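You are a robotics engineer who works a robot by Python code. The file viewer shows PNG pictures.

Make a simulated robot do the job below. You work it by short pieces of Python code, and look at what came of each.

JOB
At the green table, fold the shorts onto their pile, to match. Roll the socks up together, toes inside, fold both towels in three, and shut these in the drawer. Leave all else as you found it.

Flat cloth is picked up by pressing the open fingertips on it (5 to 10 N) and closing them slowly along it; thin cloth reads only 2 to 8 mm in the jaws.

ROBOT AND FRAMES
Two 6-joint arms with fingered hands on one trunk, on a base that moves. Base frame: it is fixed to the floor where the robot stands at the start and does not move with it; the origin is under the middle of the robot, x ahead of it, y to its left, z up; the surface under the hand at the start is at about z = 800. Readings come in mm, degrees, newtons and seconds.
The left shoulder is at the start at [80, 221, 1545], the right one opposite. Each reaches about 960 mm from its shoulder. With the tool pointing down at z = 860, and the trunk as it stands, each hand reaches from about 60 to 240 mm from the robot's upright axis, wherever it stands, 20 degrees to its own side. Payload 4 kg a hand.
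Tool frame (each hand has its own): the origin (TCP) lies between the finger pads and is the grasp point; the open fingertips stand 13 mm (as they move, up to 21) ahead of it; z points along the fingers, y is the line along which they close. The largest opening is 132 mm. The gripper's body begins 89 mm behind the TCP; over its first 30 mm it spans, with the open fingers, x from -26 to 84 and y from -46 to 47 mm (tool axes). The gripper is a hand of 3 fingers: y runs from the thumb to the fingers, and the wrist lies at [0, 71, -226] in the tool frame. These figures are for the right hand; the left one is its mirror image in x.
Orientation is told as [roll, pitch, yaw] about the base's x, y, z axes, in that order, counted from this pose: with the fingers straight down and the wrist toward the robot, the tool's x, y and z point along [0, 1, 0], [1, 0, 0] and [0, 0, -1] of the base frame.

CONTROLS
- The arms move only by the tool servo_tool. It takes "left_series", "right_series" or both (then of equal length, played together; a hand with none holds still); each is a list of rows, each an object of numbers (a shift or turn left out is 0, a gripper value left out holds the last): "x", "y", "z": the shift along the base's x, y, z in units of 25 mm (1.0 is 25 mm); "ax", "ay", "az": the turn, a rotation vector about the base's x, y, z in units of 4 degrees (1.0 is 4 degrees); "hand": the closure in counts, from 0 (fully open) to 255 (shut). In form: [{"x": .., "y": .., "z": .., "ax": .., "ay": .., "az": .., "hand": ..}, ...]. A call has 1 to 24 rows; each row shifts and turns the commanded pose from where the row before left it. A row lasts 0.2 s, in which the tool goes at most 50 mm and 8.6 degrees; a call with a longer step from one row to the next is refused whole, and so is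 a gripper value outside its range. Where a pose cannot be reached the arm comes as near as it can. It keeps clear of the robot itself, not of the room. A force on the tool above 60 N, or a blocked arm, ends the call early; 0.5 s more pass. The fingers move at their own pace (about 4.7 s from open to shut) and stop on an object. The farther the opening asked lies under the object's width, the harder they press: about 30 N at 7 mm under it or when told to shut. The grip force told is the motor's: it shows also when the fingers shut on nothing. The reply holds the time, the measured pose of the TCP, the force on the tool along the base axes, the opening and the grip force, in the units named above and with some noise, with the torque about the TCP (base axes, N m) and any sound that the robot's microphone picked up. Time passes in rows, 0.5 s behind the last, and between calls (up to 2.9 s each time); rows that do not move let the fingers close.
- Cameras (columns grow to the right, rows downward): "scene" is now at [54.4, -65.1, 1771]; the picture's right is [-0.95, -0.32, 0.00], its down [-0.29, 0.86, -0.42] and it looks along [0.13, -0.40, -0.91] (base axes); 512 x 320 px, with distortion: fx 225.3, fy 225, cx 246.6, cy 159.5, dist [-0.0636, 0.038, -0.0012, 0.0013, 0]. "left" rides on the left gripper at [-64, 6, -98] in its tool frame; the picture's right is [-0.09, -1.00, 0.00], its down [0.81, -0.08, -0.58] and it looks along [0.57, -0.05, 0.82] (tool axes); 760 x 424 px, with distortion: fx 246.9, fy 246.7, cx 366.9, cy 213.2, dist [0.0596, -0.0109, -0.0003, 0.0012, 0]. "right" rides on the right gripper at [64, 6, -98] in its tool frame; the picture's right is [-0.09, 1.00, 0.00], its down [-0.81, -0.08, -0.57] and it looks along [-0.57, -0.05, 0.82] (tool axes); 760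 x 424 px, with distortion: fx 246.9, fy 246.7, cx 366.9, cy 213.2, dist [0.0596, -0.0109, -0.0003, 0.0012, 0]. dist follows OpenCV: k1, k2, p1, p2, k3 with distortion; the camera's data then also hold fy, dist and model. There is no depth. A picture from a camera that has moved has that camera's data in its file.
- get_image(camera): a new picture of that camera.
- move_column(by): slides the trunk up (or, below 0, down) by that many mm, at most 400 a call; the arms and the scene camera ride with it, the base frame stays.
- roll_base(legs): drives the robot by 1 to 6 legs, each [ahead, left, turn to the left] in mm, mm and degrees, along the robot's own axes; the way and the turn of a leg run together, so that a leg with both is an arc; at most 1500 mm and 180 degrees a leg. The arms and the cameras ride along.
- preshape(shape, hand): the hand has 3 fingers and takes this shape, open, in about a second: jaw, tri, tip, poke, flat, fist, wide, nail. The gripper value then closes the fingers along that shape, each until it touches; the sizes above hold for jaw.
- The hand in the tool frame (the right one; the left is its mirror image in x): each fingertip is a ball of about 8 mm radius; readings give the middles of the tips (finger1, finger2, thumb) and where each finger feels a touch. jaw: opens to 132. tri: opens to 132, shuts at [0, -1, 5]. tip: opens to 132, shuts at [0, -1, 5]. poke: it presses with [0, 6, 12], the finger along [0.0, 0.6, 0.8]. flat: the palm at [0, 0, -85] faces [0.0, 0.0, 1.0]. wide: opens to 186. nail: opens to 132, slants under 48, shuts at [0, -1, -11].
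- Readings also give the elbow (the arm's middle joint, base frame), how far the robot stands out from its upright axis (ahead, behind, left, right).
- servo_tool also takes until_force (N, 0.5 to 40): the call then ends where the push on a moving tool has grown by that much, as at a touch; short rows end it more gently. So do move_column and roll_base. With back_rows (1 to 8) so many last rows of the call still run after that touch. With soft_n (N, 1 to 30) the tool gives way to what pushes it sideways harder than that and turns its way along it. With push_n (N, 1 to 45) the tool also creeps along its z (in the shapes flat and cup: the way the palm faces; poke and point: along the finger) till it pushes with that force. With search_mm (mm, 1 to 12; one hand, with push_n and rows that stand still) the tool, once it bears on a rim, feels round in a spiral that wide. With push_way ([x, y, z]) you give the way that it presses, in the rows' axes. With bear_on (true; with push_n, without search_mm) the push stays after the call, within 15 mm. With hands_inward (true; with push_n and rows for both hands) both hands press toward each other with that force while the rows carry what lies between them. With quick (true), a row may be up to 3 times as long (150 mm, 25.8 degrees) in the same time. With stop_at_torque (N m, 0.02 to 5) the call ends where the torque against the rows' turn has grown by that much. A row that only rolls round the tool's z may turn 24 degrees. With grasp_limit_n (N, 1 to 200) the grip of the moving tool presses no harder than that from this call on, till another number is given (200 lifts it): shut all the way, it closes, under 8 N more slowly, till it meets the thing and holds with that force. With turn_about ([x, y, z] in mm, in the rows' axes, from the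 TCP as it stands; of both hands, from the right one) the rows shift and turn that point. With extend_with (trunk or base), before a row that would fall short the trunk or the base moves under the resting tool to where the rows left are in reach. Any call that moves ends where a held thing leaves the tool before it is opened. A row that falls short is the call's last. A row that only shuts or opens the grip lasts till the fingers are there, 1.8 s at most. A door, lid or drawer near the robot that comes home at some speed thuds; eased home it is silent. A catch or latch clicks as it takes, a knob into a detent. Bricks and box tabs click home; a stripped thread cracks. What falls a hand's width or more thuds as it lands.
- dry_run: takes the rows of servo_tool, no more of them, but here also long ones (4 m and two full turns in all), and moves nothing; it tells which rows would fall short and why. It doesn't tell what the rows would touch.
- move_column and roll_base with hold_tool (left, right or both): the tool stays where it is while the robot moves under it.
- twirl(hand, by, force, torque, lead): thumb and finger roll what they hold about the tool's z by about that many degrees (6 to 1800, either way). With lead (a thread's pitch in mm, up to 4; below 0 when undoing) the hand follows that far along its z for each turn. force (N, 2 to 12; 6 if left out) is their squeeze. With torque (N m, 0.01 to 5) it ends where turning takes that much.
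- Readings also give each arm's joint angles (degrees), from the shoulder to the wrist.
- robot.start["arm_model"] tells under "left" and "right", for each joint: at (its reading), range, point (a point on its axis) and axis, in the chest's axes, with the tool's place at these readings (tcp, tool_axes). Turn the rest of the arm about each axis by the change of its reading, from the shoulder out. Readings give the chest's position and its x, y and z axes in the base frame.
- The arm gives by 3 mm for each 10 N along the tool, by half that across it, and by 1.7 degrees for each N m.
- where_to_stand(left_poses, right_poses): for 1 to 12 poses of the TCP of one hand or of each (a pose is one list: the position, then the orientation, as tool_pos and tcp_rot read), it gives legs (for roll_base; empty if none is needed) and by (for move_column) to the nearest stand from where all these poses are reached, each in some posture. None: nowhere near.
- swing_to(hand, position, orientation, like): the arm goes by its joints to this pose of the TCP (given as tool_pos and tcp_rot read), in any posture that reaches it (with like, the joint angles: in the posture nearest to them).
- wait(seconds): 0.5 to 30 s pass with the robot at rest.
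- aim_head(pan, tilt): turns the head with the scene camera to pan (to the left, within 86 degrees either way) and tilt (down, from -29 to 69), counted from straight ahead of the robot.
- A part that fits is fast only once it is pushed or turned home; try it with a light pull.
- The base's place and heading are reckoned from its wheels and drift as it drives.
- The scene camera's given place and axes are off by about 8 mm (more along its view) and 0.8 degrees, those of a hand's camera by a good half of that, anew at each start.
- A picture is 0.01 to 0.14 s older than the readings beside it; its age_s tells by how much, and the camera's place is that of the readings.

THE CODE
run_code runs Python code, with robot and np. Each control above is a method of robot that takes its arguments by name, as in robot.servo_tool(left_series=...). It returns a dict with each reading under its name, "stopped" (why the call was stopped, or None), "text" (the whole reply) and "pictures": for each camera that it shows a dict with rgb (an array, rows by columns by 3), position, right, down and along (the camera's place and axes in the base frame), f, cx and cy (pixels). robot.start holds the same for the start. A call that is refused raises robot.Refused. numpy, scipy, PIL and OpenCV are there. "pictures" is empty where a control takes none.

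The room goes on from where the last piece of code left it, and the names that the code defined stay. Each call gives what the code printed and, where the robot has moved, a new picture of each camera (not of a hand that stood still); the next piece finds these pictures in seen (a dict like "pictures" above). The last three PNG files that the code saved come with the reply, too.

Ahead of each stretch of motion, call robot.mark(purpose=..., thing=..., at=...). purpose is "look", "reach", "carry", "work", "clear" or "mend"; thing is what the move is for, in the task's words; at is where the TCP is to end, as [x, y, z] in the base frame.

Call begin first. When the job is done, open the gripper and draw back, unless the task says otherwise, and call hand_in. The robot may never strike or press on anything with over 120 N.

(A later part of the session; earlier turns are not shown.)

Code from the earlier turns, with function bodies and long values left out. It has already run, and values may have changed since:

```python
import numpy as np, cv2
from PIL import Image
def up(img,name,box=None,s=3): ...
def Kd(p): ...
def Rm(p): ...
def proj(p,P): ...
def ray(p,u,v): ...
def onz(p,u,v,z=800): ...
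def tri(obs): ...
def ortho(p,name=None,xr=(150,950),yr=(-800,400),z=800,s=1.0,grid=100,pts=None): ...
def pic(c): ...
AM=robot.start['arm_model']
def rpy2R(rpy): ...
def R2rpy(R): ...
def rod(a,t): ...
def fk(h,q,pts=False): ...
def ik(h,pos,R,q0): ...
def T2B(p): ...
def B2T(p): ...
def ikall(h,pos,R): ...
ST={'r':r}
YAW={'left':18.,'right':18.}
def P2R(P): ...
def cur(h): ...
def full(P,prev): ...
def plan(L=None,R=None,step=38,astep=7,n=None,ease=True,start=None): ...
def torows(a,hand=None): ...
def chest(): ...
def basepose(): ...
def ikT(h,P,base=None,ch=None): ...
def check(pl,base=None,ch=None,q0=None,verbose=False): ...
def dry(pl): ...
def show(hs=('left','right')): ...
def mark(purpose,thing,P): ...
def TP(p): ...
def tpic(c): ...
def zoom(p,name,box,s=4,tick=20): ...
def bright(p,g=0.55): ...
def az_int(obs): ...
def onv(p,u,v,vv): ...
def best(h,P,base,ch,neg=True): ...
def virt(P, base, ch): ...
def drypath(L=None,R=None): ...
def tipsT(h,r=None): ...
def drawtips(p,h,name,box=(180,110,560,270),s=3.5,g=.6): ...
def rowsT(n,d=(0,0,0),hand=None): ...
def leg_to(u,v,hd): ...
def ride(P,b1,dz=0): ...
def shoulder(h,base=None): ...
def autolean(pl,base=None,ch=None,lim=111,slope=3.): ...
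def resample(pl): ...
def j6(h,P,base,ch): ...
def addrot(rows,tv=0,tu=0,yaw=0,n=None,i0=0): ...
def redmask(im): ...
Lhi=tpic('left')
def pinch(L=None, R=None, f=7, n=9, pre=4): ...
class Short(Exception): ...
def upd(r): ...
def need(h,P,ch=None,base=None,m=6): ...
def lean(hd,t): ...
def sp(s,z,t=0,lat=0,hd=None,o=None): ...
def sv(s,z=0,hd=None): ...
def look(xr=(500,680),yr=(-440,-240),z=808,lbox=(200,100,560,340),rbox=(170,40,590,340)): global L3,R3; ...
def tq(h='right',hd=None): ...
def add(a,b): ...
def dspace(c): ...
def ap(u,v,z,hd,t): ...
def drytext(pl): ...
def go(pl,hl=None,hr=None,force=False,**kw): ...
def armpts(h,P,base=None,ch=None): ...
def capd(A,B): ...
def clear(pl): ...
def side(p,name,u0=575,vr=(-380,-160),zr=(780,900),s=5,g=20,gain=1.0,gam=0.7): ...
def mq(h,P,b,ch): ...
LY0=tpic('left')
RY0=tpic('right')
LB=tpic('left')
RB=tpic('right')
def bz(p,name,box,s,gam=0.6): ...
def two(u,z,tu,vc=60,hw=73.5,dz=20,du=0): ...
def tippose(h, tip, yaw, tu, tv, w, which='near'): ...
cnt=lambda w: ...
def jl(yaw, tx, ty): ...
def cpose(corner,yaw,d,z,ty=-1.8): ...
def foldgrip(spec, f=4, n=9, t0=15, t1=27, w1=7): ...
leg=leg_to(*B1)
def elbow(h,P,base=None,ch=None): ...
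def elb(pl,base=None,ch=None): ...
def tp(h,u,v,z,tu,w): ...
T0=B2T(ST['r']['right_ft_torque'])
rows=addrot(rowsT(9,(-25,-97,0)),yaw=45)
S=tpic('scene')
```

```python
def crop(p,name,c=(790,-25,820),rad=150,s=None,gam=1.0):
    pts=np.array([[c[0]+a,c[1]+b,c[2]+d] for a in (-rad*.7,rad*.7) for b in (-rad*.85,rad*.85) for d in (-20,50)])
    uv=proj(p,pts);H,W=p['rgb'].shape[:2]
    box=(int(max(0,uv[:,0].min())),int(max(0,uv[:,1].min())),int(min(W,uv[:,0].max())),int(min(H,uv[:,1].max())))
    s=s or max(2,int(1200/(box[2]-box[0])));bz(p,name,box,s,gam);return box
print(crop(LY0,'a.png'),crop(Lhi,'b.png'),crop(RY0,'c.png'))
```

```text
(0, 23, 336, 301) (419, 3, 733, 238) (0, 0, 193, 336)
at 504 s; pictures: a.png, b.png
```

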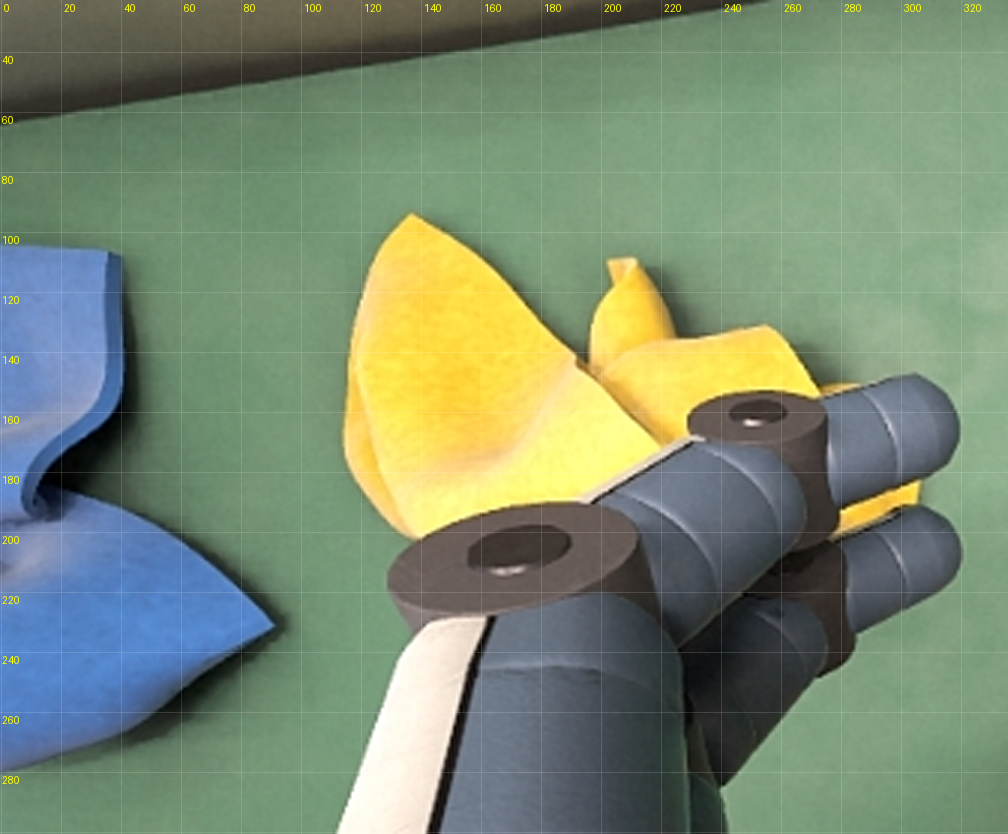

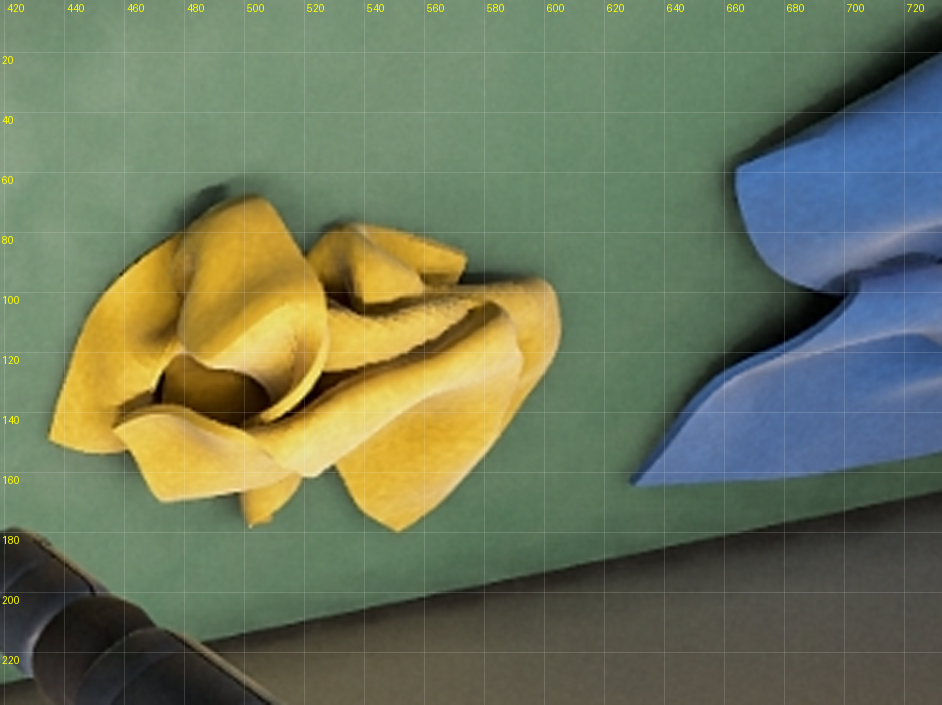

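```python
for b in [(25,-46,0),(90,-46,0),(140,-46,0)]:
  for ch in (1330,1400,1470,1540):
    out=[mq('left',P,b,ch) for P in [(852,38,817,90,20,0),(852,38,817,90,35,0),(740,38,1000,90,25,0),(600,40,1250,90,70,0),(600,40,1250,90,45,0),(520,40,1250,90,60,0)]]
    out+=['R']+[mq('right',P,b,ch) for P in [(770,-125,815,-90,10,0),(845,-38,815,-90,20,0),(700,-160,1000,-90,25,0),(600,-190,1200,-90,50,0)]]
    print(b,ch,' '.join(out))
print(robot.start.keys())
```

```text
(25, -46, 0) 1330   --    37/ 39  21/ 91   1/145  -4/134  -8/155 R  38/ 44   --    16/101   4/139
(25, -46, 0) 1400   --     --    28/ 86   3/144   4/136  -8/155 R   --     --    24/ 96   8/139
(25, -46, 0) 1470   --     --    36/ 78   7/139  11/135  -4/152 R   --     --    32/ 89  11/135
(25, -46, 0) 1540   --     --    45/ 68  14/133  15/132   1/145 R   --     --    40/ 79  17/130
(90, -46, 0) 1330  43/ 52  53/ 65  16/106  -8/156 -11/145 -18/165 R  30/ 69  45/ 47  12/115  -3/151
(90, -46, 0) 1400  28/ 31  47/ 49  24/101  -7/154  -1/147 -18/165 R  40/ 55  11/ 13  20/109  -2/150
(90, -46, 0) 1470   --     --    33/ 94  -1/149   0/146 -13/161 R  29/ 31   --    29/102   1/146
(90, -46, 0) 1540   --     --    42/ 84   5/141   4/142  -6/153 R   --     --    38/ 93   7/139
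(140, -46, 0) 1330  38/ 69  50/ 79  13/116 -16/164 -18/153 -25/173 R  27/ 82  45/ 65  10/124 -12/159
(140, -46, 0) 1400  48/ 56  59/ 66  22/111 -14/162  -8/156 -25/172 R  36/ 71  48/ 51  19/119 -11/158
(140, -46, 0) 1470  29/ 32  44/ 46  31/104  -8/156  -7/154 -19/167 R  46/ 55   --    28/111  -6/153
(140, -46, 0) 1540   --     --    40/ 94   0/147  -2/150 -10/158 R  17/ 20   --    37/102   0/146
dict_keys(['stopped', 'text', 'clock', 'left_tool_pos', 'left_tcp_rot', 'left_ft_force', 'left_ft_torque', 'left_gripper_width', 'left_gripper_force', 'left_shape', 'left_fingertips', 'left_joint angles', 'left_elbow', 'right_tool_pos', 'right_tcp_rot', 'right_ft_force', 'right_ft_torque', 'right_gripper_width', 'right_gripper_force', 'right_shape', 'right_fingertips', 'right_joint angles', 'right_elbow', 'trunk travel left (down, up)', 'robot x, y, heading', 'stands out', 'chest position', 'chest axes', 'head pan, tilt', 'pictures', 'arm_model'])
at 504 s; pictures: none, as the robot has not moved
```

```python
B2=(90,-46,0);CH2=1400
PL=np.array([715,70,975,90,30,0.]);PR=np.array([715,-150,975,-90,30,0.])
vL,vR=virt(PL,B2,CH2),virt(PR,B2,CH2);print(vL.round(),vR.round())
cL,cR=cur('left'),cur('right')
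pl=plan(L=[cL+(vL-cL)*.12,vL],R=[cR+[0,0,35,0,2,0],vR],step=40,astep=7.5)
check(pl);clear(pl);elb(pl)
n=len(pl['left'])-1
hl=list(np.round(np.linspace(cnt(44),cnt(76),n)));hr=[cnt(116)]*3+list(np.round(np.linspace(cnt(116),cnt(76),n-3)))
mark('reach','yellow towel',PL)
go(pl,hl=hl,hr=hr)
leg=leg_to(*B2);print(leg)
upd(robot.roll_base(legs=[leg]))
for h in YAW: YAW[h]+=leg[2]
upd(robot.move_column(by=CH2-ST['r']['chest position'][2]))
show()
SY=tpic('scene');LY1=tpic('left');RY1=tpic('right')
print(crop(LY1,'a.png'),crop(RY1,'b.png'))
```

```text
[ 491.   72. 1159.   90.   30.    0.] [ 491. -148. 1159.  -90.   30.    0.]
left margins [13, 13, 14, 15, 15, 16, 17, 18, 19, 20, 21, 22, 23, 24, 25, 25, 26, 27, 27, 28, 28, 28, 28] end q [ -5.  12.   0. 107.  38. -86.  92.]
right margins [9, 7, 3, 0, -1, -3, -5, -7, -8, -9, -10, -10, -10, -8, -7, -4, -1, 2, 7, 13, 20, 26, 29] end q [ -6.  12.   0. 106.  37. -85.  93.]
clearance [259, 248, 233, 224, 209, 193, 167, 152, 147, 140, 134, 115]
left elbow v [180, 179, 177, 176, 175, 174, 172, 170, 170, 168, 167, 165, 165]
right elbow v [-253, -256, -259, -261, -262, -261, -260, -260, -259, -257, -256, -253, -253]
right hand would fall short: row 4, 5, 6, 7, 8, 9, 10, 11 (row 4: joint 5 at its end (1 is at the shoulder); short by 12.0 mm and 1.0 degrees; another posture of the arm reaches the last pose; with extend_with the robot looks for a place from which the rows are in reach)
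left fingertips at the last pose, as now bent (base frame): [[511.0, -58.0, 1160.0], [491.0, -52.0, 1148.0], [482.0, -114.0, 1155.0]]
right fingertips at the last pose, as now bent (base frame): [[415.0, -359.0, 1159.0], [395.0, -353.0, 1147.0], [444.0, -229.0, 1154.0]]
Traceback (most recent call last):
  File "code191", line 10, in <module>
    go(pl,hl=hl,hr=hr)
    ~~^^^^^^^^^^^^^^^^
  File "code78", line 12, in go
    print(t);raise Short('dry run')
             ^^^^^^^^^^^^^^^^^^^^^^
Short: dry run
at 504 s; pictures: scene
```

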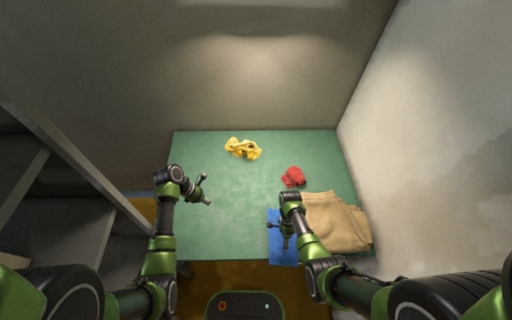

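```python
pl=plan(L=[cL+(vL-cL)*.08,cL+(vL-cL)*.5,vL],R=[cR+[3,0,28,-5,5,0],(345,-195,935,-52,24,0),vR],step=42,astep=7.8)
check(pl);clear(pl);elb(pl)
n=len(pl['left'])-1
hl=list(np.round(np.linspace(cnt(44),cnt(76),n)));hr=[cnt(116)]*3+list(np.round(np.linspace(cnt(116),cnt(76),n-3)))
mark('reach','yellow towel',PL)
go(pl,hl=hl,hr=hr)
leg=leg_to(*B2);print(leg)
upd(robot.roll_base(legs=[leg]))
for h in YAW: YAW[h]+=leg[2]
upd(robot.move_column(by=CH2-ST['r']['chest position'][2]))
show()
SY=tpic('scene');LY1=tpic('left');RY1=tpic('right')
print(crop(LY1,'a.png'),crop(RY1,'b.png'))
```

```text
left margins [13, 13, 14, 14, 15, 16, 17, 18, 19, 20, 21, 22, 23, 25, 26, 28, 28] end q [ -5.  12.   0. 107.  38. -86.  92.]
right margins [9, 8, 7, 8, 11, 14, 17, 21, 23, 25, 27, 28, 29, 29, 30, 29, 29] end q [ -6.  12.   0. 106.  37. -85.  93.]
clearance [259, 247, 240, 228, 221, 189, 180, 136, 115]
left elbow v [180, 179, 179, 178, 177, 174, 172, 168, 165, 165]
right elbow v [-253, -259, -263, -265, -265, -265, -264, -259, -253, -253]
  >> stops so far: 1
[223.9, -0.3, -0.2]
  >> stops so far: 1
  >> stops so far: 1
left [7.107e+02 6.860e+01 9.757e+02 9.020e+01 3.010e+01 3.000e-01] F [-0.8  0.4  0.9] w 75.5 g 0.0 q [ -4  12   0 107  37 -86  92]
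right [ 7.101e+02 -1.520e+02  9.744e+02 -8.980e+01  3.010e+01  1.000e-01] F [-0.4 -1.5 -0.3] w 76.2 g 0.0 q [ -6  12   0 107  37 -86  93]
t 513.0 base [ 84.4 -48.2  -0.3] ch 1400.1 stopped None []
(322, 0, 650, 245) (49, 0, 376, 245)
at 513 s; pictures: scene, right, left, a.png, b.png
```

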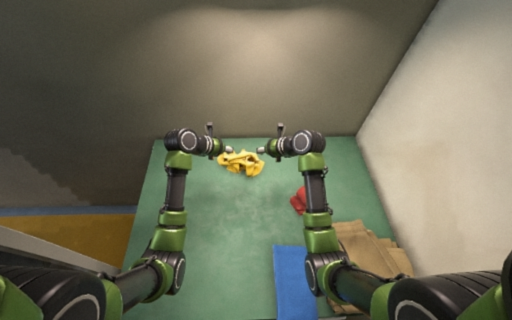

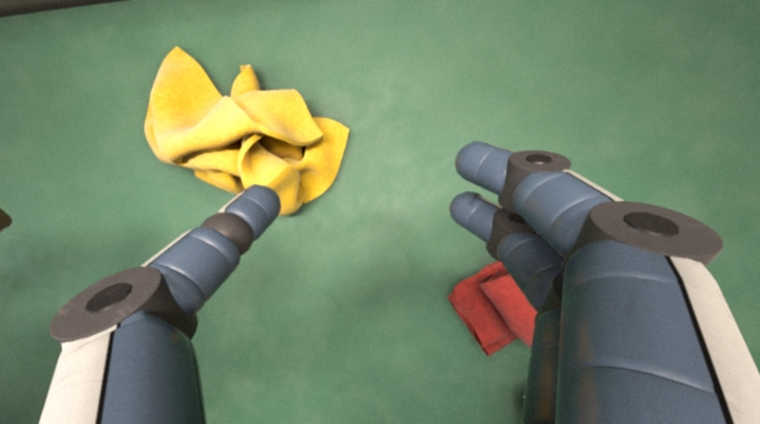

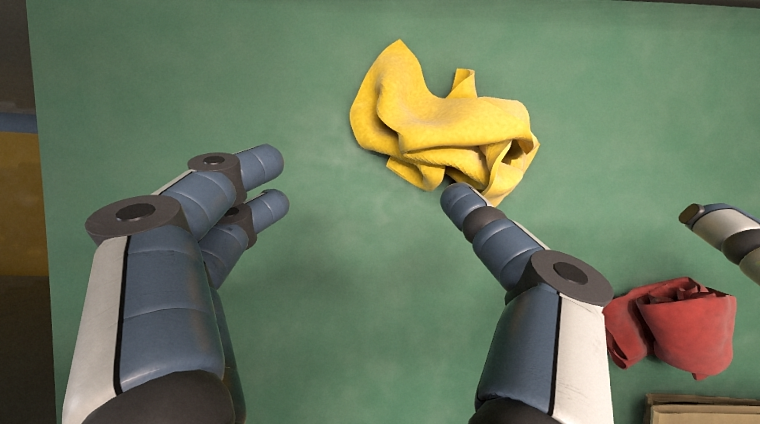

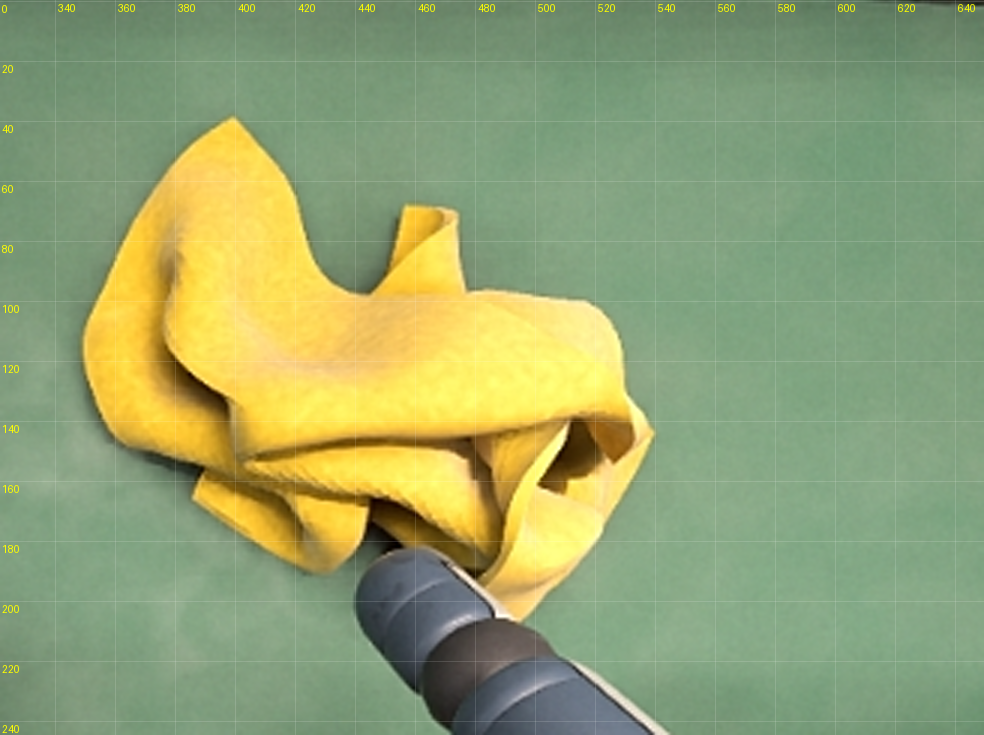

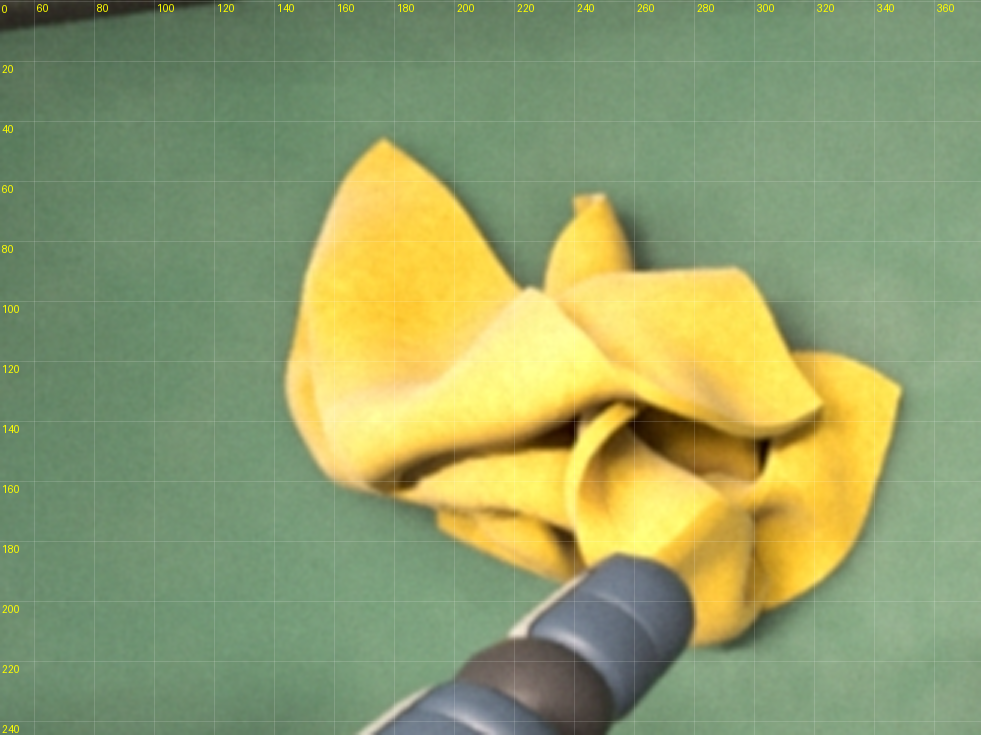

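```python
F={'C1':((399.5,38.5),(176,45.5)),'C4':((456.5,68),(240,65.5)),'C2':((539.5,143),(348.5,128.5)),'C3':((385.5,165),(194,175)),'Cx':((526,153),(322.5,134)),'bend':((521,102),(295.5,89)),'peak':((529,130),(225,95))}
for k,(a,b) in F.items():
    X,e=tri([(LY1,*a),(RY1,*b)]);print(k,X.round(),e)
bz(LY1,'a.png',(430,55,560,215),8,1.3);bz(RY1,'b.png',(205,55,360,220),7,1.4)
bz(SY,'c.png',(205,140,275,185),16,1.2)
```

```text
C1 [879.  43. 817.] [array([ 0.5, -3. ]), array([1.3, 3. ])]
C4 [856. -21. 816.] [array([ 0.6, -2.1]), array([0.6, 2.2])]
C2 [ 788. -128.  806.] [array([ 0.1, -0.3]), array([0. , 0.3])]
C3 [748.  45. 818.] [array([ 0.1, -0.6]), array([0.1, 0.6])]
Cx [ 776. -103.  826.] [array([ 1.4, -4.1]), array([0.4, 4.3])]
bend [820. -82. 836.] [array([ 0.9, -2.2]), array([0.4, 2.3])]
peak [782. -52. 905.] [array([  6.9, -14.8]), array([ 3.7, 16. ])]
at 513 s; pictures: a.png, b.png, c.png
```

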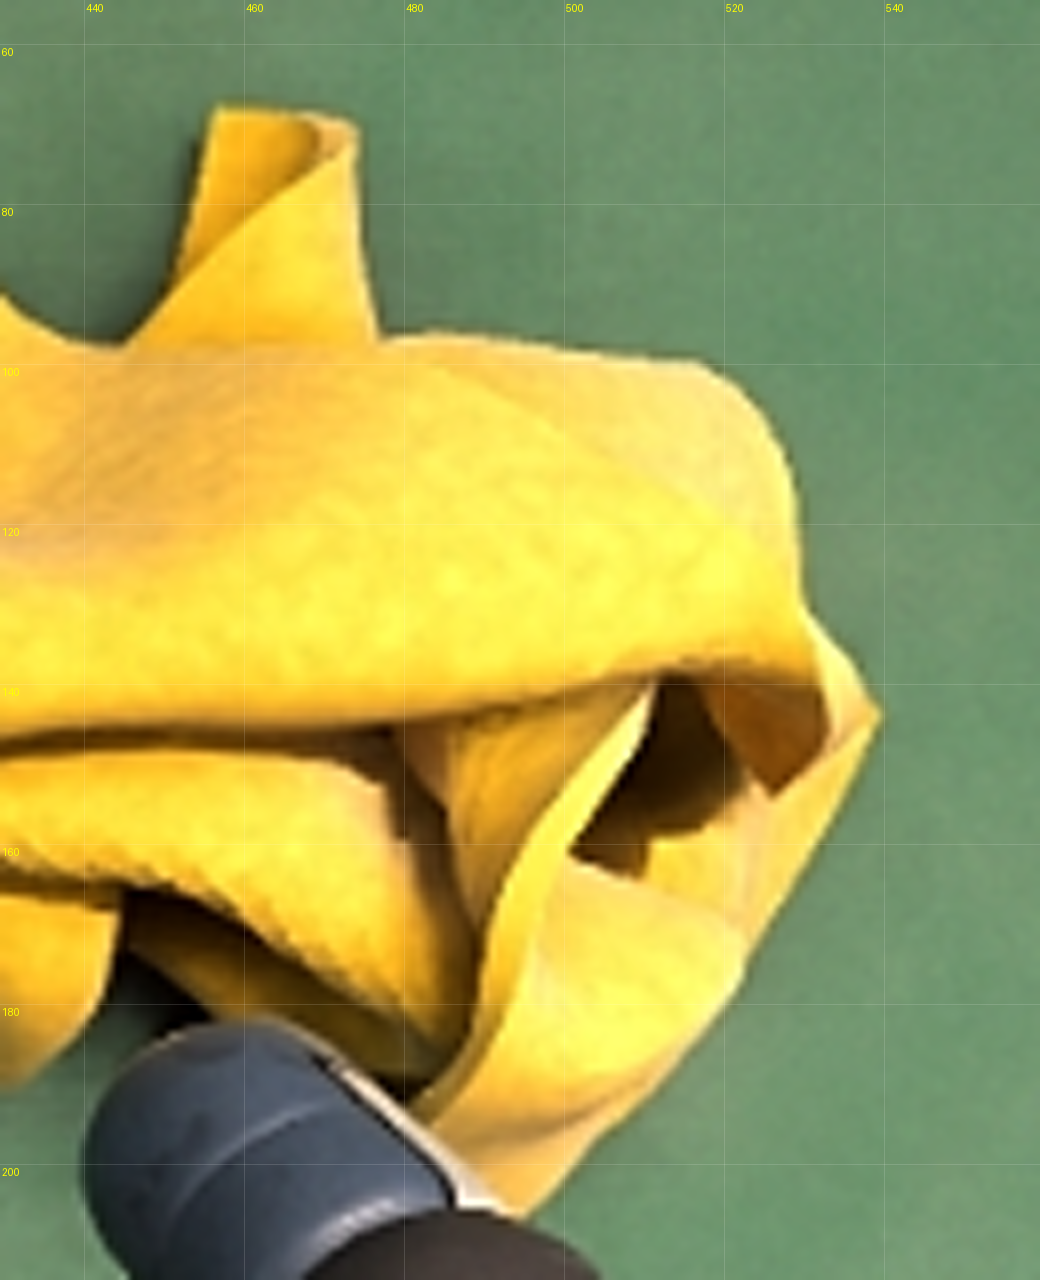

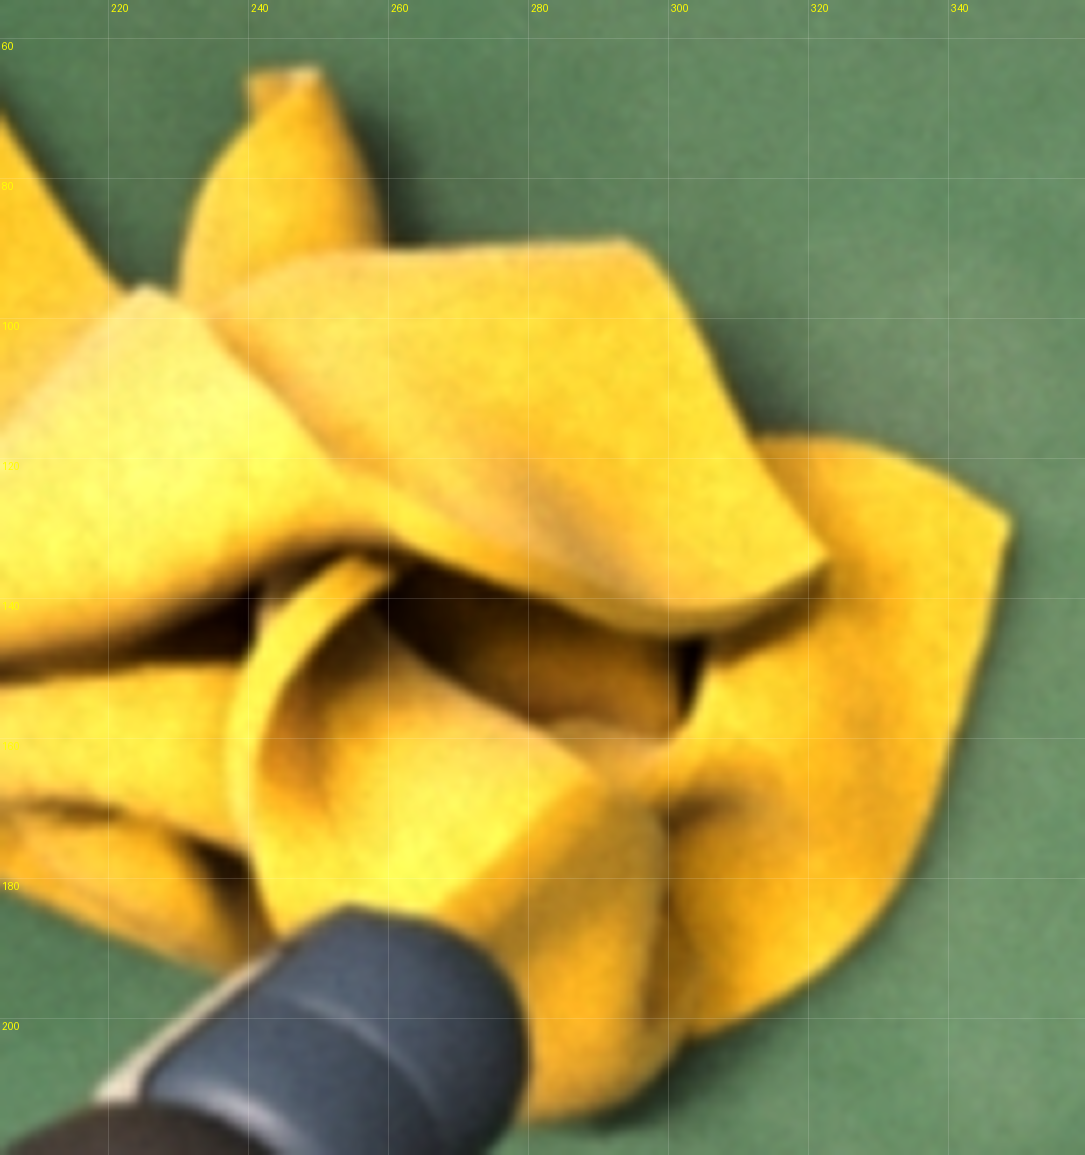

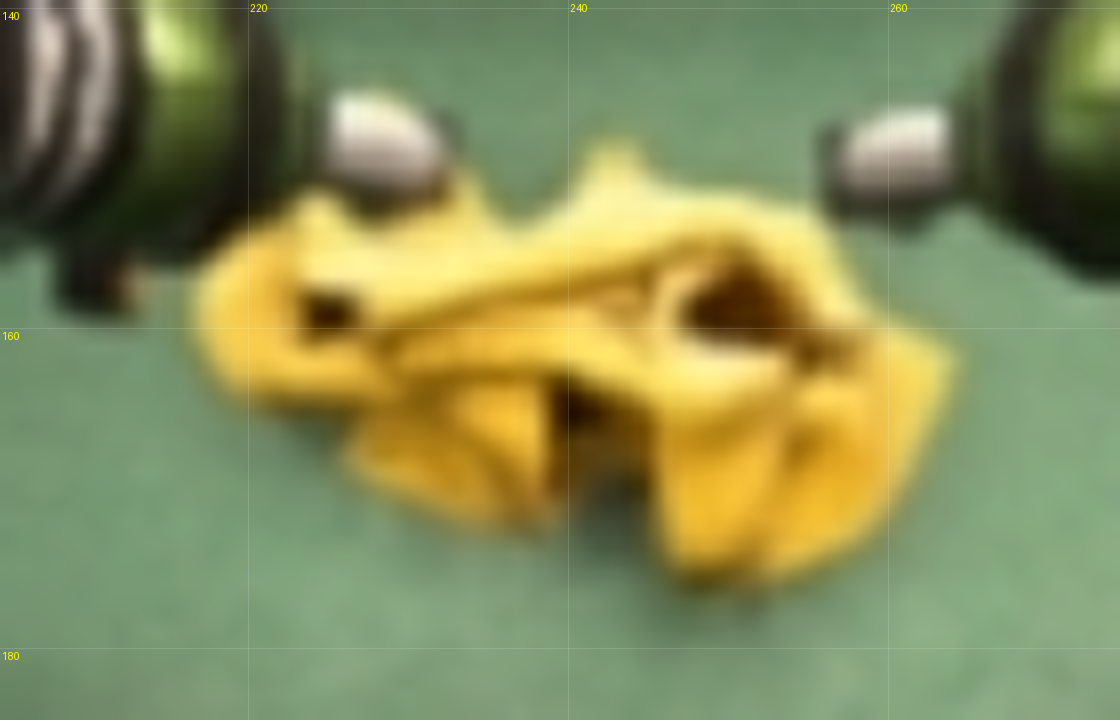

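```python
for z in (804,815,825): print(z,[onz(LY1,*p,z).round()[:2] for p in [(399.5,38.5),(380,55),(368,75),(417,57),(424,80),(380,85)]],[onz(RY1,*p,z).round()[:2] for p in [(176,45.5),(200,63),(212,83)]])
print('wall',onz(LY1,600,0,800).round(),onz(LY1,740,8,800).round(),onz(RY1,20,12,800).round())
CH2=1360
for tu in (12,17,22): print(tu,mq('left',(846,44,816,90,tu,0),None,CH2),mq('left',(846,44,816,90,tu,0),None,1400))
```

```text
804 [array([884.,  41.]), array([865.,  61.]), array([844.,  72.]), array([867.,  20.]), array([845.,  10.]), array([835.,  58.])] [array([890.,  53.]), array([870.,  30.]), array([849.,  20.])]
815 [array([877.,  43.]), array([860.,  61.]), array([839.,  72.]), array([861.,  22.]), array([840.,  12.]), array([830.,  59.])] [array([883.,  45.]), array([864.,  22.]), array([844.,  13.])]
825 [array([871.,  44.]), array([854.,  62.]), array([834.,  72.]), array([856.,  24.]), array([835.,  14.]), array([826.,  59.])] [array([877.,  37.]), array([859.,  16.]), array([839.,   7.])]
wall [ 942. -171.  800.] [ 947. -325.  800.] [939. 222. 800.]
12  28/ 30   --  
17  39/ 41  21/ 24
22  46/ 49  34/ 36
at 513 s; pictures: none, as the robot has not moved
```

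```python
P=(846,42,848,90,22,2.5)
pl=plan(L=[(805,50,925,90,26,1),(842,43,872,90,22,2.5),P],step=30)
check(pl);clear(pl)
mark('reach','yellow towel',np.array([846,42,818]))
go(pl,hl=cnt(78))
show();print(tipsT('left').round())
Lp=tpic('left');Rp=tpic('right');ortho(Lp,'a.png',xr=(780,910),yr=(-40,120),z=808,s=6,grid=20,pts=tipsT('left'))
```

```text
left margins [28, 29, 31, 33, 35, 37, 40, 44, 48, 45] end q [ -7.  38.   0.  47.  39. -65.  78.]
clearance [117, 116, 109, 115, 114]
  >> stops so far: 1
left [845.9  41.8 846.8  90.2  22.    2.5] F [-0.2  0.8  1. ] w 77.1 g 0.0 q [ -7  37   0  48  39 -65  78]
right [ 7.099e+02 -1.522e+02  9.734e+02 -8.980e+01  3.000e+01  1.000e-01] F [-0.5 -1.6 -0.4] w 76.2 g 0.1 q [ -6  12   0 107  37 -86  93]
t 515.4 base [ 84.4 -48.1  -0.3] ch 1400.0 stopped None []
[[859.  89. 849.]
 [836.  90. 839.]
 [847.  -6. 841.]]
at 515 s; pictures: scene, left, a.png
```

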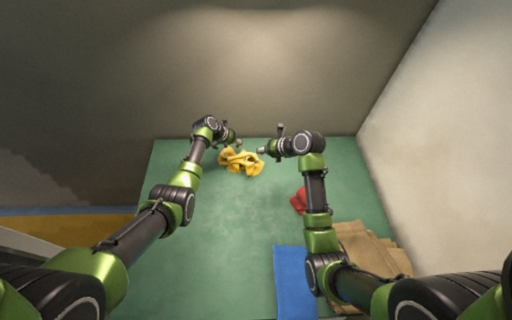

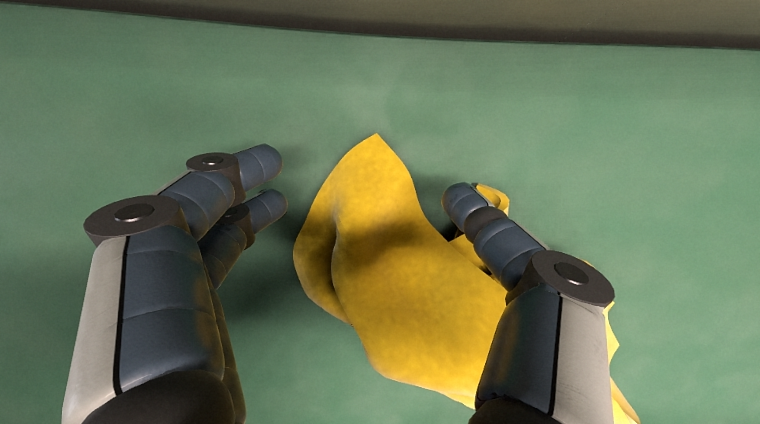

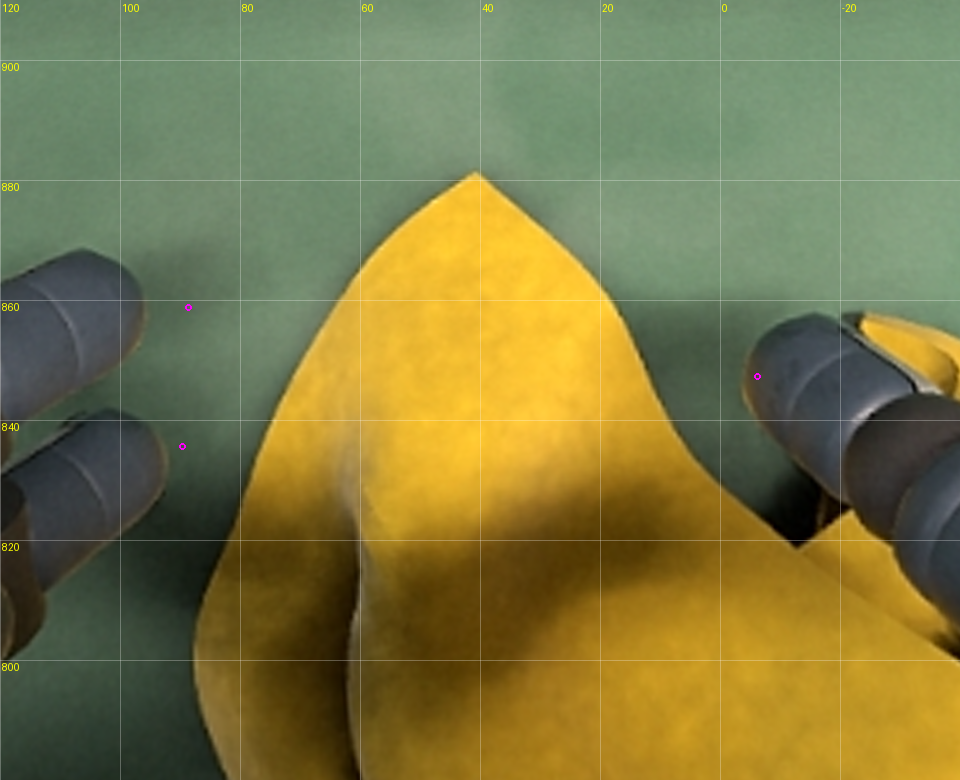

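```python
upd(robot.servo_tool(left_series=rowsT(3,(3,0,-25))))
upd(robot.servo_tool(left_series=rowsT(3,hand=cnt(78))+rowsT(13,hand=(cnt(78),255))+rowsT(3,hand=255),push_n=3))
show(['left']);print(tipsT('left').round())
```

```text
>> stops so far: 1
  >> left_mean force: [-0.24, 0.83, 2.42]
  >> left_touch: [-, [15.7, 5.7, 11.3], -]
  >> right_mean force: [-0.84, -1.04, -0.55]
  >> stops so far: 1
left [851.7  42.2 816.5  90.2  22.    2.6] F [1.  1.6 3.7] w 12.2 g 29.6 q [ -6  41   0  36  42 -59  72]
t 524.1 base [ 84.4 -48.2  -0.3] ch 1400.0 stopped None [('left_touch', [None, [15.7, 5.7, 11.3], None])]
[[863.  51. 818.]
 [842.  51. 810.]
 [852.  34. 816.]]
at 524 s; pictures: scene, left
```

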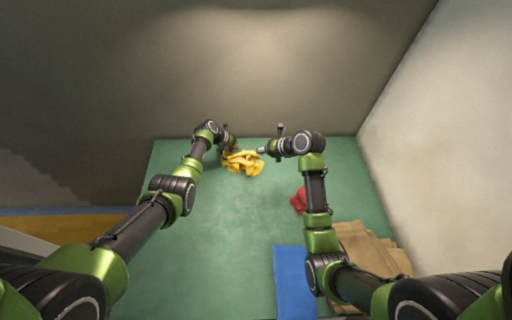

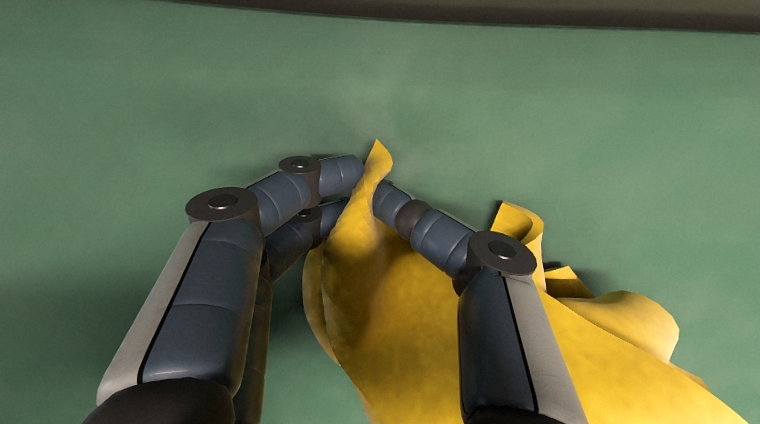

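```python
pl=plan(L=[(845,42,860,90,22,2),(800,45,980,90,30,0),(750,50,1085,90,42,0)],step=28)
check(pl);clear(pl)
mark('work','yellow towel',np.array([750,50,1085]))
go(pl)
show()
S=tpic('scene');Rp=tpic('right');Image.fromarray(Rp['rgb']).save('b.png');bz(S,'c.png',(170,90,310,200),8,1.0)
```

```text
left margins [31, 37, 45, 44, 41, 38, 36, 34, 32, 30, 29, 29, 28] end q [ -7.  18.   0. 113.  35. -86.  94.]
clearance [126, 116, 116, 112, 114, 110, 114]
  >> stops so far: 1
left [ 7.4970e+02  4.9500e+01  1.0844e+03  8.9900e+01  4.1800e+01 -2.0000e-01] F [-1.1  0.8  1.1] w 7.7 g 13.4 q [ -7  18   0 114  36 -86  94]
right [ 7.099e+02 -1.521e+02  9.734e+02 -8.980e+01  3.000e+01  1.000e-01] F [-0.6 -0.8 -0.7] w 76.2 g 0.1 q [ -6  12   0 107  37 -86  93]
t 527.0 base [ 84.4 -48.1  -0.3] ch 1400.0 stopped None []
at 527 s; pictures: scene, left, b.png, c.png
```

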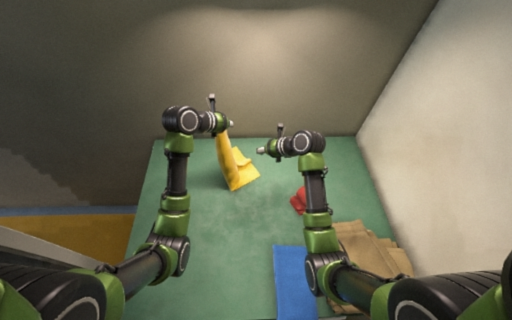

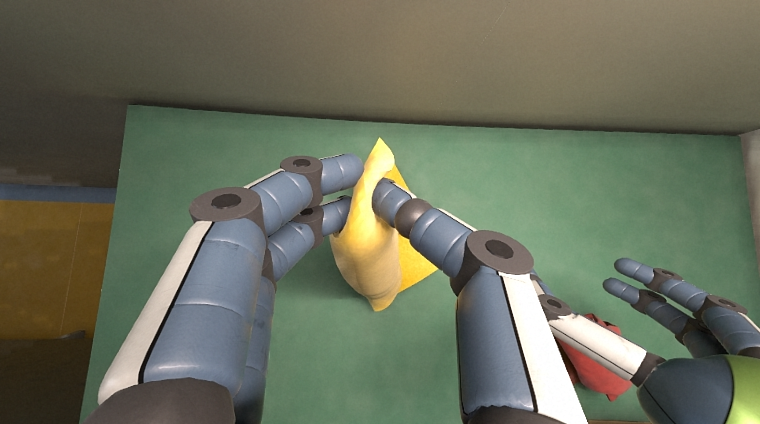

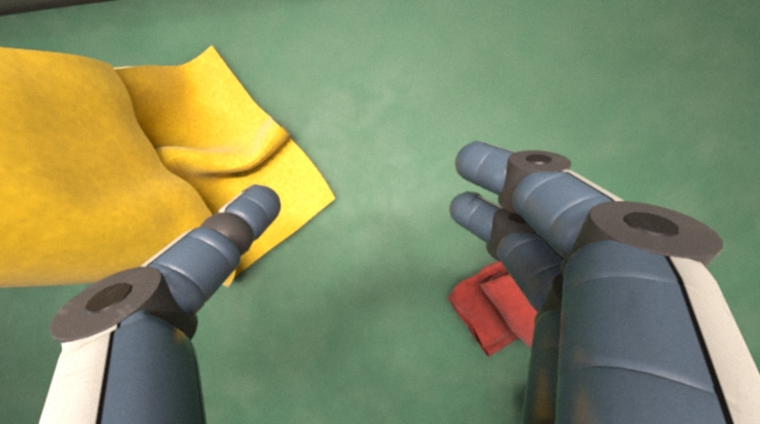

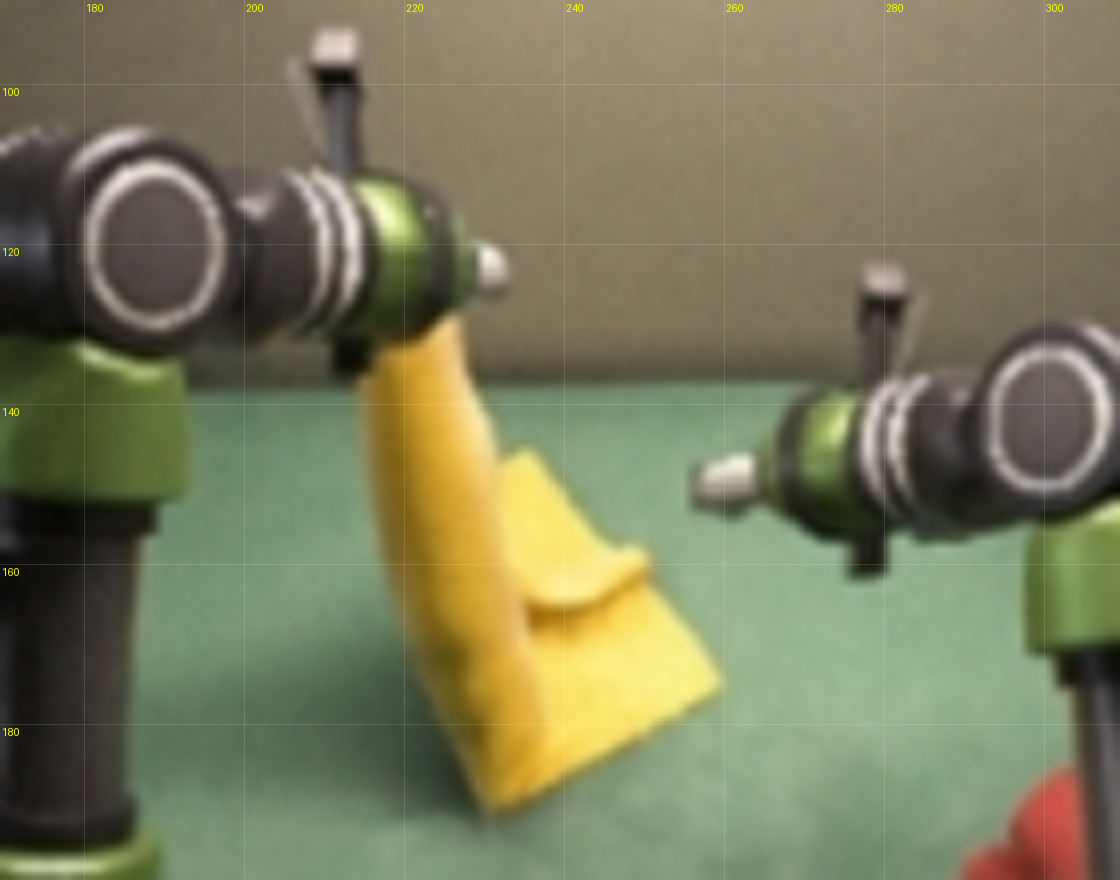

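```python
print([ (k,onz(Rp,*p,803).round()) for k,p in dict(Ca=(212,45),Cb=(335,198),fold=(228,287)).items()])
for b in [(-134,-46,0),(-60,-46,0)]:
  for ch in (1584,1500):
    print(b,ch)
    for P in [(450,50,1262,0,0,-40),(450,50,1262,0,25,-35),(450,50,1262,0,45,-30),(450,50,1262,20,35,-30),(520,50,1262,0,25,-35),(450,110,1190,0,35,-30),(240,110,920,0,20,-30),(330,110,826,0,5,-25)]:
        e=elbow('left',P,b,ch);print('  L',P,mq('left',P,b,ch),None if e is None else e.round())
    for P in [(450,-30,1040,0,0,60),(450,-30,1040,0,25,55),(450,-30,1040,-30,35,50),(450,-30,1040,-90,70,0),(450,-30,1040,-45,50,50),(450,-110,1190,0,45,10)]:
        e=elbow('right',P,b,ch);print('  R',P,mq('right',P,b,ch),None if e is None else e.round())
```

```text
[('Ca', array([887.,  13., 803.])), ('Cb', array([ 712., -106.,  803.])), ('fold', array([614.,  33., 803.]))]
(-134, -46, 0) 1584
  L (450, 50, 1262, 0, 0, -40) -34/ 82 [ 204.  184. 1308.]
  L (450, 50, 1262, 0, 25, -35) -23/106 [ 141.  178. 1261.]
  L (450, 50, 1262, 0, 45, -30)  -9/120 [  76.  173. 1230.]
  L (450, 50, 1262, 20, 35, -30) -12/113 [ 106.  180. 1242.]
  L (520, 50, 1262, 0, 25, -35) -19/ 90 [ 189.  179. 1295.]
  L (450, 110, 1190, 0, 35, -30) -13/108 [  81.  191. 1232.]
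  L (240, 110, 920, 0, 20, -30)   6/ 95 [ -98.  167. 1210.]
  L (330, 110, 826, 0, 5, -25)  17/ 40 [ 106.  186. 1242.]
  R (450, -30, 1040, 0, 0, 60)   3/ 21 [ 231. -247. 1336.]
  R (450, -30, 1040, 0, 25, 55)  13/ 68 [  93. -254. 1237.]
  R (450, -30, 1040, -30, 35, 50)  22/ 73 [  63. -257. 1226.]
  R (450, -30, 1040, -90, 70, 0)  60/ 87 [ -53. -268. 1208.]
  R (450, -30, 1040, -45, 50, 50)  35/ 74 [  25. -260. 1216.]
  R (450, -110, 1190, 0, 45, 10)  -3/115 [  53. -237. 1224.]
(-134, -46, 0) 1500
  L (450, 50, 1262, 0, 0, -40) -36/ 86 [ 231.  185. 1252.]
  L (450, 50, 1262, 0, 25, -35) -30/109 [ 184.  179. 1207.]
  L (450, 50, 1262, 0, 45, -30) -20/124 [ 135.  172. 1173.]
  L (450, 50, 1262, 20, 35, -30) -18/117 [ 158.  182. 1187.]
  L (520, 50, 1262, 0, 25, -35) -25/ 93 [ 223.  180. 1242.]
  L (450, 110, 1190, 0, 35, -30) -23/114 [ 122.  196. 1167.]
  L (240, 110, 920, 0, 20, -30)  -5/110 [-105.  165. 1127.]
  L (330, 110, 826, 0, 5, -25)  -1/ 68 [  57.  182. 1139.]
  R (450, -30, 1040, 0, 0, 60) -10/ 55 [ 183. -250. 1207.]
  R (450, -30, 1040, 0, 25, 55)   4/ 84 [  93. -254. 1153.]
  R (450, -30, 1040, -30, 35, 50)  16/ 88 [  56. -257. 1140.]
  R (450, -30, 1040, -90, 70, 0)  44/102 [ -59. -271. 1124.]
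  R (450, -30, 1040, -45, 50, 50)  32/ 91 [   5. -262. 1128.]
  R (450, -110, 1190, 0, 45, 10) -17/120 [ 100. -223. 1158.]
(-60, -46, 0) 1584
  L (450, 50, 1262, 0, 0, -40) -36/100 [ 220.  182. 1264.]
  L (450, 50, 1262, 0, 25, -35) -27/120 [ 162.  177. 1234.]
  L (450, 50, 1262, 0, 45, -30) -12/133 [  93.  172. 1214.]
  L (450, 50, 1262, 20, 35, -30) -14/127 [ 125.  178. 1222.]
  L (520, 50, 1262, 0, 25, -35) -23/106 [ 215.  178. 1261.]
  L (450, 110, 1190, 0, 35, -30) -16/122 [  92.  185. 1214.]
  L (240, 110, 920, 0, 20, -30)   8/103 [ -86.  148. 1224.]
  L (330, 110, 826, 0, 5, -25)  11/ 61 [  86.  180. 1213.]
  R (450, -30, 1040, 0, 0, 60)  -5/ 59 [ 191. -252. 1248.]
  R (450, -30, 1040, 0, 25, 55)  11/ 85 [  92. -259. 1214.]
  R (450, -30, 1040, -30, 35, 50)  22/ 87 [  60. -263. 1210.]
  R (450, -30, 1040, -90, 70, 0)  51/ 95 [ -26. -303. 1212.]
  R (450, -30, 1040, -45, 50, 50)  36/ 87 [  21. -267. 1208.]
  R (450, -110, 1190, 0, 45, 10)  -5/127 [  70. -249. 1211.]
(-60, -46, 0) 1500
  L (450, 50, 1262, 0, 0, -40) -36/104 [ 263.  183. 1211.]
  L (450, 50, 1262, 0, 25, -35) -33/124 [ 221.  178. 1180.]
  L (450, 50, 1262, 0, 45, -30) -24/137 [ 162.  170. 1150.]
  L (450, 50, 1262, 20, 35, -30) -21/131 [ 186.  181. 1161.]
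  L (520, 50, 1262, 0, 25, -35) -30/110 [ 258.  179. 1207.]
  L (450, 110, 1190, 0, 35, -30) -27/128 [ 142.  192. 1143.]
  L (240, 110, 920, 0, 20, -30)  -4/118 [ -98.  145. 1144.]
  L (330, 110, 826, 0, 5, -25)  -3/ 83 [  47.  177. 1124.]
  R (450, -30, 1040, 0, 0, 60) -13/ 77 [ 179. -253. 1158.]
  R (450, -30, 1040, 0, 25, 55)   3/ 99 [  92. -259. 1130.]
  R (450, -30, 1040, -30, 35, 50)  16/102 [  53. -264. 1125.]
  R (450, -30, 1040, -90, 70, 0)  36/111 [ -36. -311. 1131.]
  R (450, -30, 1040, -45, 50, 50)  32/103 [   8. -268. 1124.]
  R (450, -110, 1190, 0, 45, 10) -21/133 [ 124. -230. 1140.]
at 527 s; pictures: none, as the robot has not moved
```

```python
print(AM['left']['range'])
def allq(h,P,b,ch):
    return [(int(m),q.round().astype(int).tolist()) for m,q in ikT(h,np.array(P,float),b,ch)[:2]]
for b in [(-134,-46,0)]:
  for ch in (1584,):
    for u in (450,560):
      for yaw in (90,135,180,225,250,270):
        print(u,yaw,[ (tu,tv,mq('left',(u,40,1235,yaw,tu,tv),b,ch)) for tu,tv in ((0,0),(15,0),(30,0),(45,0),(15,20),(30,20),(30,-20))])
print(allq('left',(560,40,1235,250,30,0),(-134,-46,0),1584),allq('left',(560,40,1235,180,15,0),(-134,-46,0),1584))
```

```text
[[-107.0, 107.0], [-66.0, 124.0], [0.0, 0.0], [2.0, 147.0], [-164.0, 164.0], [-115.0, 115.0], [-172.0, 172.0]]
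450 90 [(0, 0, '  0/100'), (15, 0, '  8/111'), (30, 0, ' 19/120'), (45, 0, ' 21/125'), (15, 20, '  2/109'), (30, 20, ' 14/118'), (30, -20, ' 25/117')]
450 135 [(0, 0, ' 16/110'), (15, 0, ' 22/119'), (30, 0, ' 21/125'), (45, 0, ' 20/127'), (15, 20, ' 24/115'), (30, 20, ' 25/122'), (30, -20, ' 23/123')]
450 180 [(0, 0, '  4/111'), (15, 0, '  6/120'), (30, 0, ' 11/124'), (45, 0, ' 22/125'), (15, 20, '  1/113'), (30, 20, '  9/118'), (30, -20, ' 11/126')]
450 225 [(0, 0, '  7/104'), (15, 0, ' 17/113'), (30, 0, ' 28/119'), (45, 0, ' 26/120'), (15, 20, ' 18/103'), (30, 20, ' 28/109'), (30, -20, ' 22/124')]
450 250 [(0, 0, ' -4/ 97'), (15, 0, '  3/107'), (30, 0, ' 14/115'), (45, 0, ' 25/118'), (15, 20, '  5/ 97'), (30, 20, ' 13/103'), (30, -20, ' 17/122')]
450 270 [(0, 0, '-14/ 91'), (15, 0, ' -7/103'), (30, 0, '  1/112'), (45, 0, ' 12/117'), (15, 20, ' -5/ 92'), (30, 20, '  1/100'), (30, -20, '  4/119')]
560 90 [(0, 0, '  9/ 71'), (15, 0, ' 15/ 87'), (30, 0, ' 25/ 98'), (45, 0, ' 38/106'), (15, 20, ' 11/ 84'), (30, 20, ' 21/ 96'), (30, -20, ' 28/ 95')]
560 135 [(0, 0, ' 22/ 85'), (15, 0, ' 27/ 97'), (30, 0, ' 33/105'), (45, 0, ' 38/108'), (15, 20, ' 28/ 93'), (30, 20, ' 31/102'), (30, -20, ' 38/103')]
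560 180 [(0, 0, '  3/ 87'), (15, 0, '  5/ 99'), (30, 0, '  9/105'), (45, 0, ' 20/107'), (15, 20, '  2/ 92'), (30, 20, '  9/ 99'), (30, -20, '  8/107')]
560 225 [(0, 0, ' 18/ 78'), (15, 0, ' 27/ 91'), (30, 0, ' 38/ 99'), (45, 0, ' 44/102'), (15, 20, ' 27/ 81'), (30, 20, ' 36/ 89'), (30, -20, ' 42/105')]
560 250 [(0, 0, '  6/ 69'), (15, 0, ' 13/ 84'), (30, 0, ' 22/ 94'), (45, 0, ' 33/ 99'), (15, 20, ' 14/ 72'), (30, 20, ' 21/ 82'), (30, -20, ' 25/101')]
560 270 [(0, 0, ' -2/ 61'), (15, 0, '  2/ 78'), (30, 0, ' 10/ 90'), (45, 0, ' 20/ 97'), (15, 20, '  2/ 65'), (30, 20, '  9/ 77'), (30, -20, ' 12/ 97')]
[(22, [-23, 28, 0, 94, 129, 92, 87]), (22, [-23, 28, 0, 94, -51, -92, -93])] [(5, [-16, 27, 0, 99, -13, -72, -167]), (-2, [-16, 27, 0, 99, 167, 72, 13])]
at 527 s; pictures: none, as the robot has not moved
```

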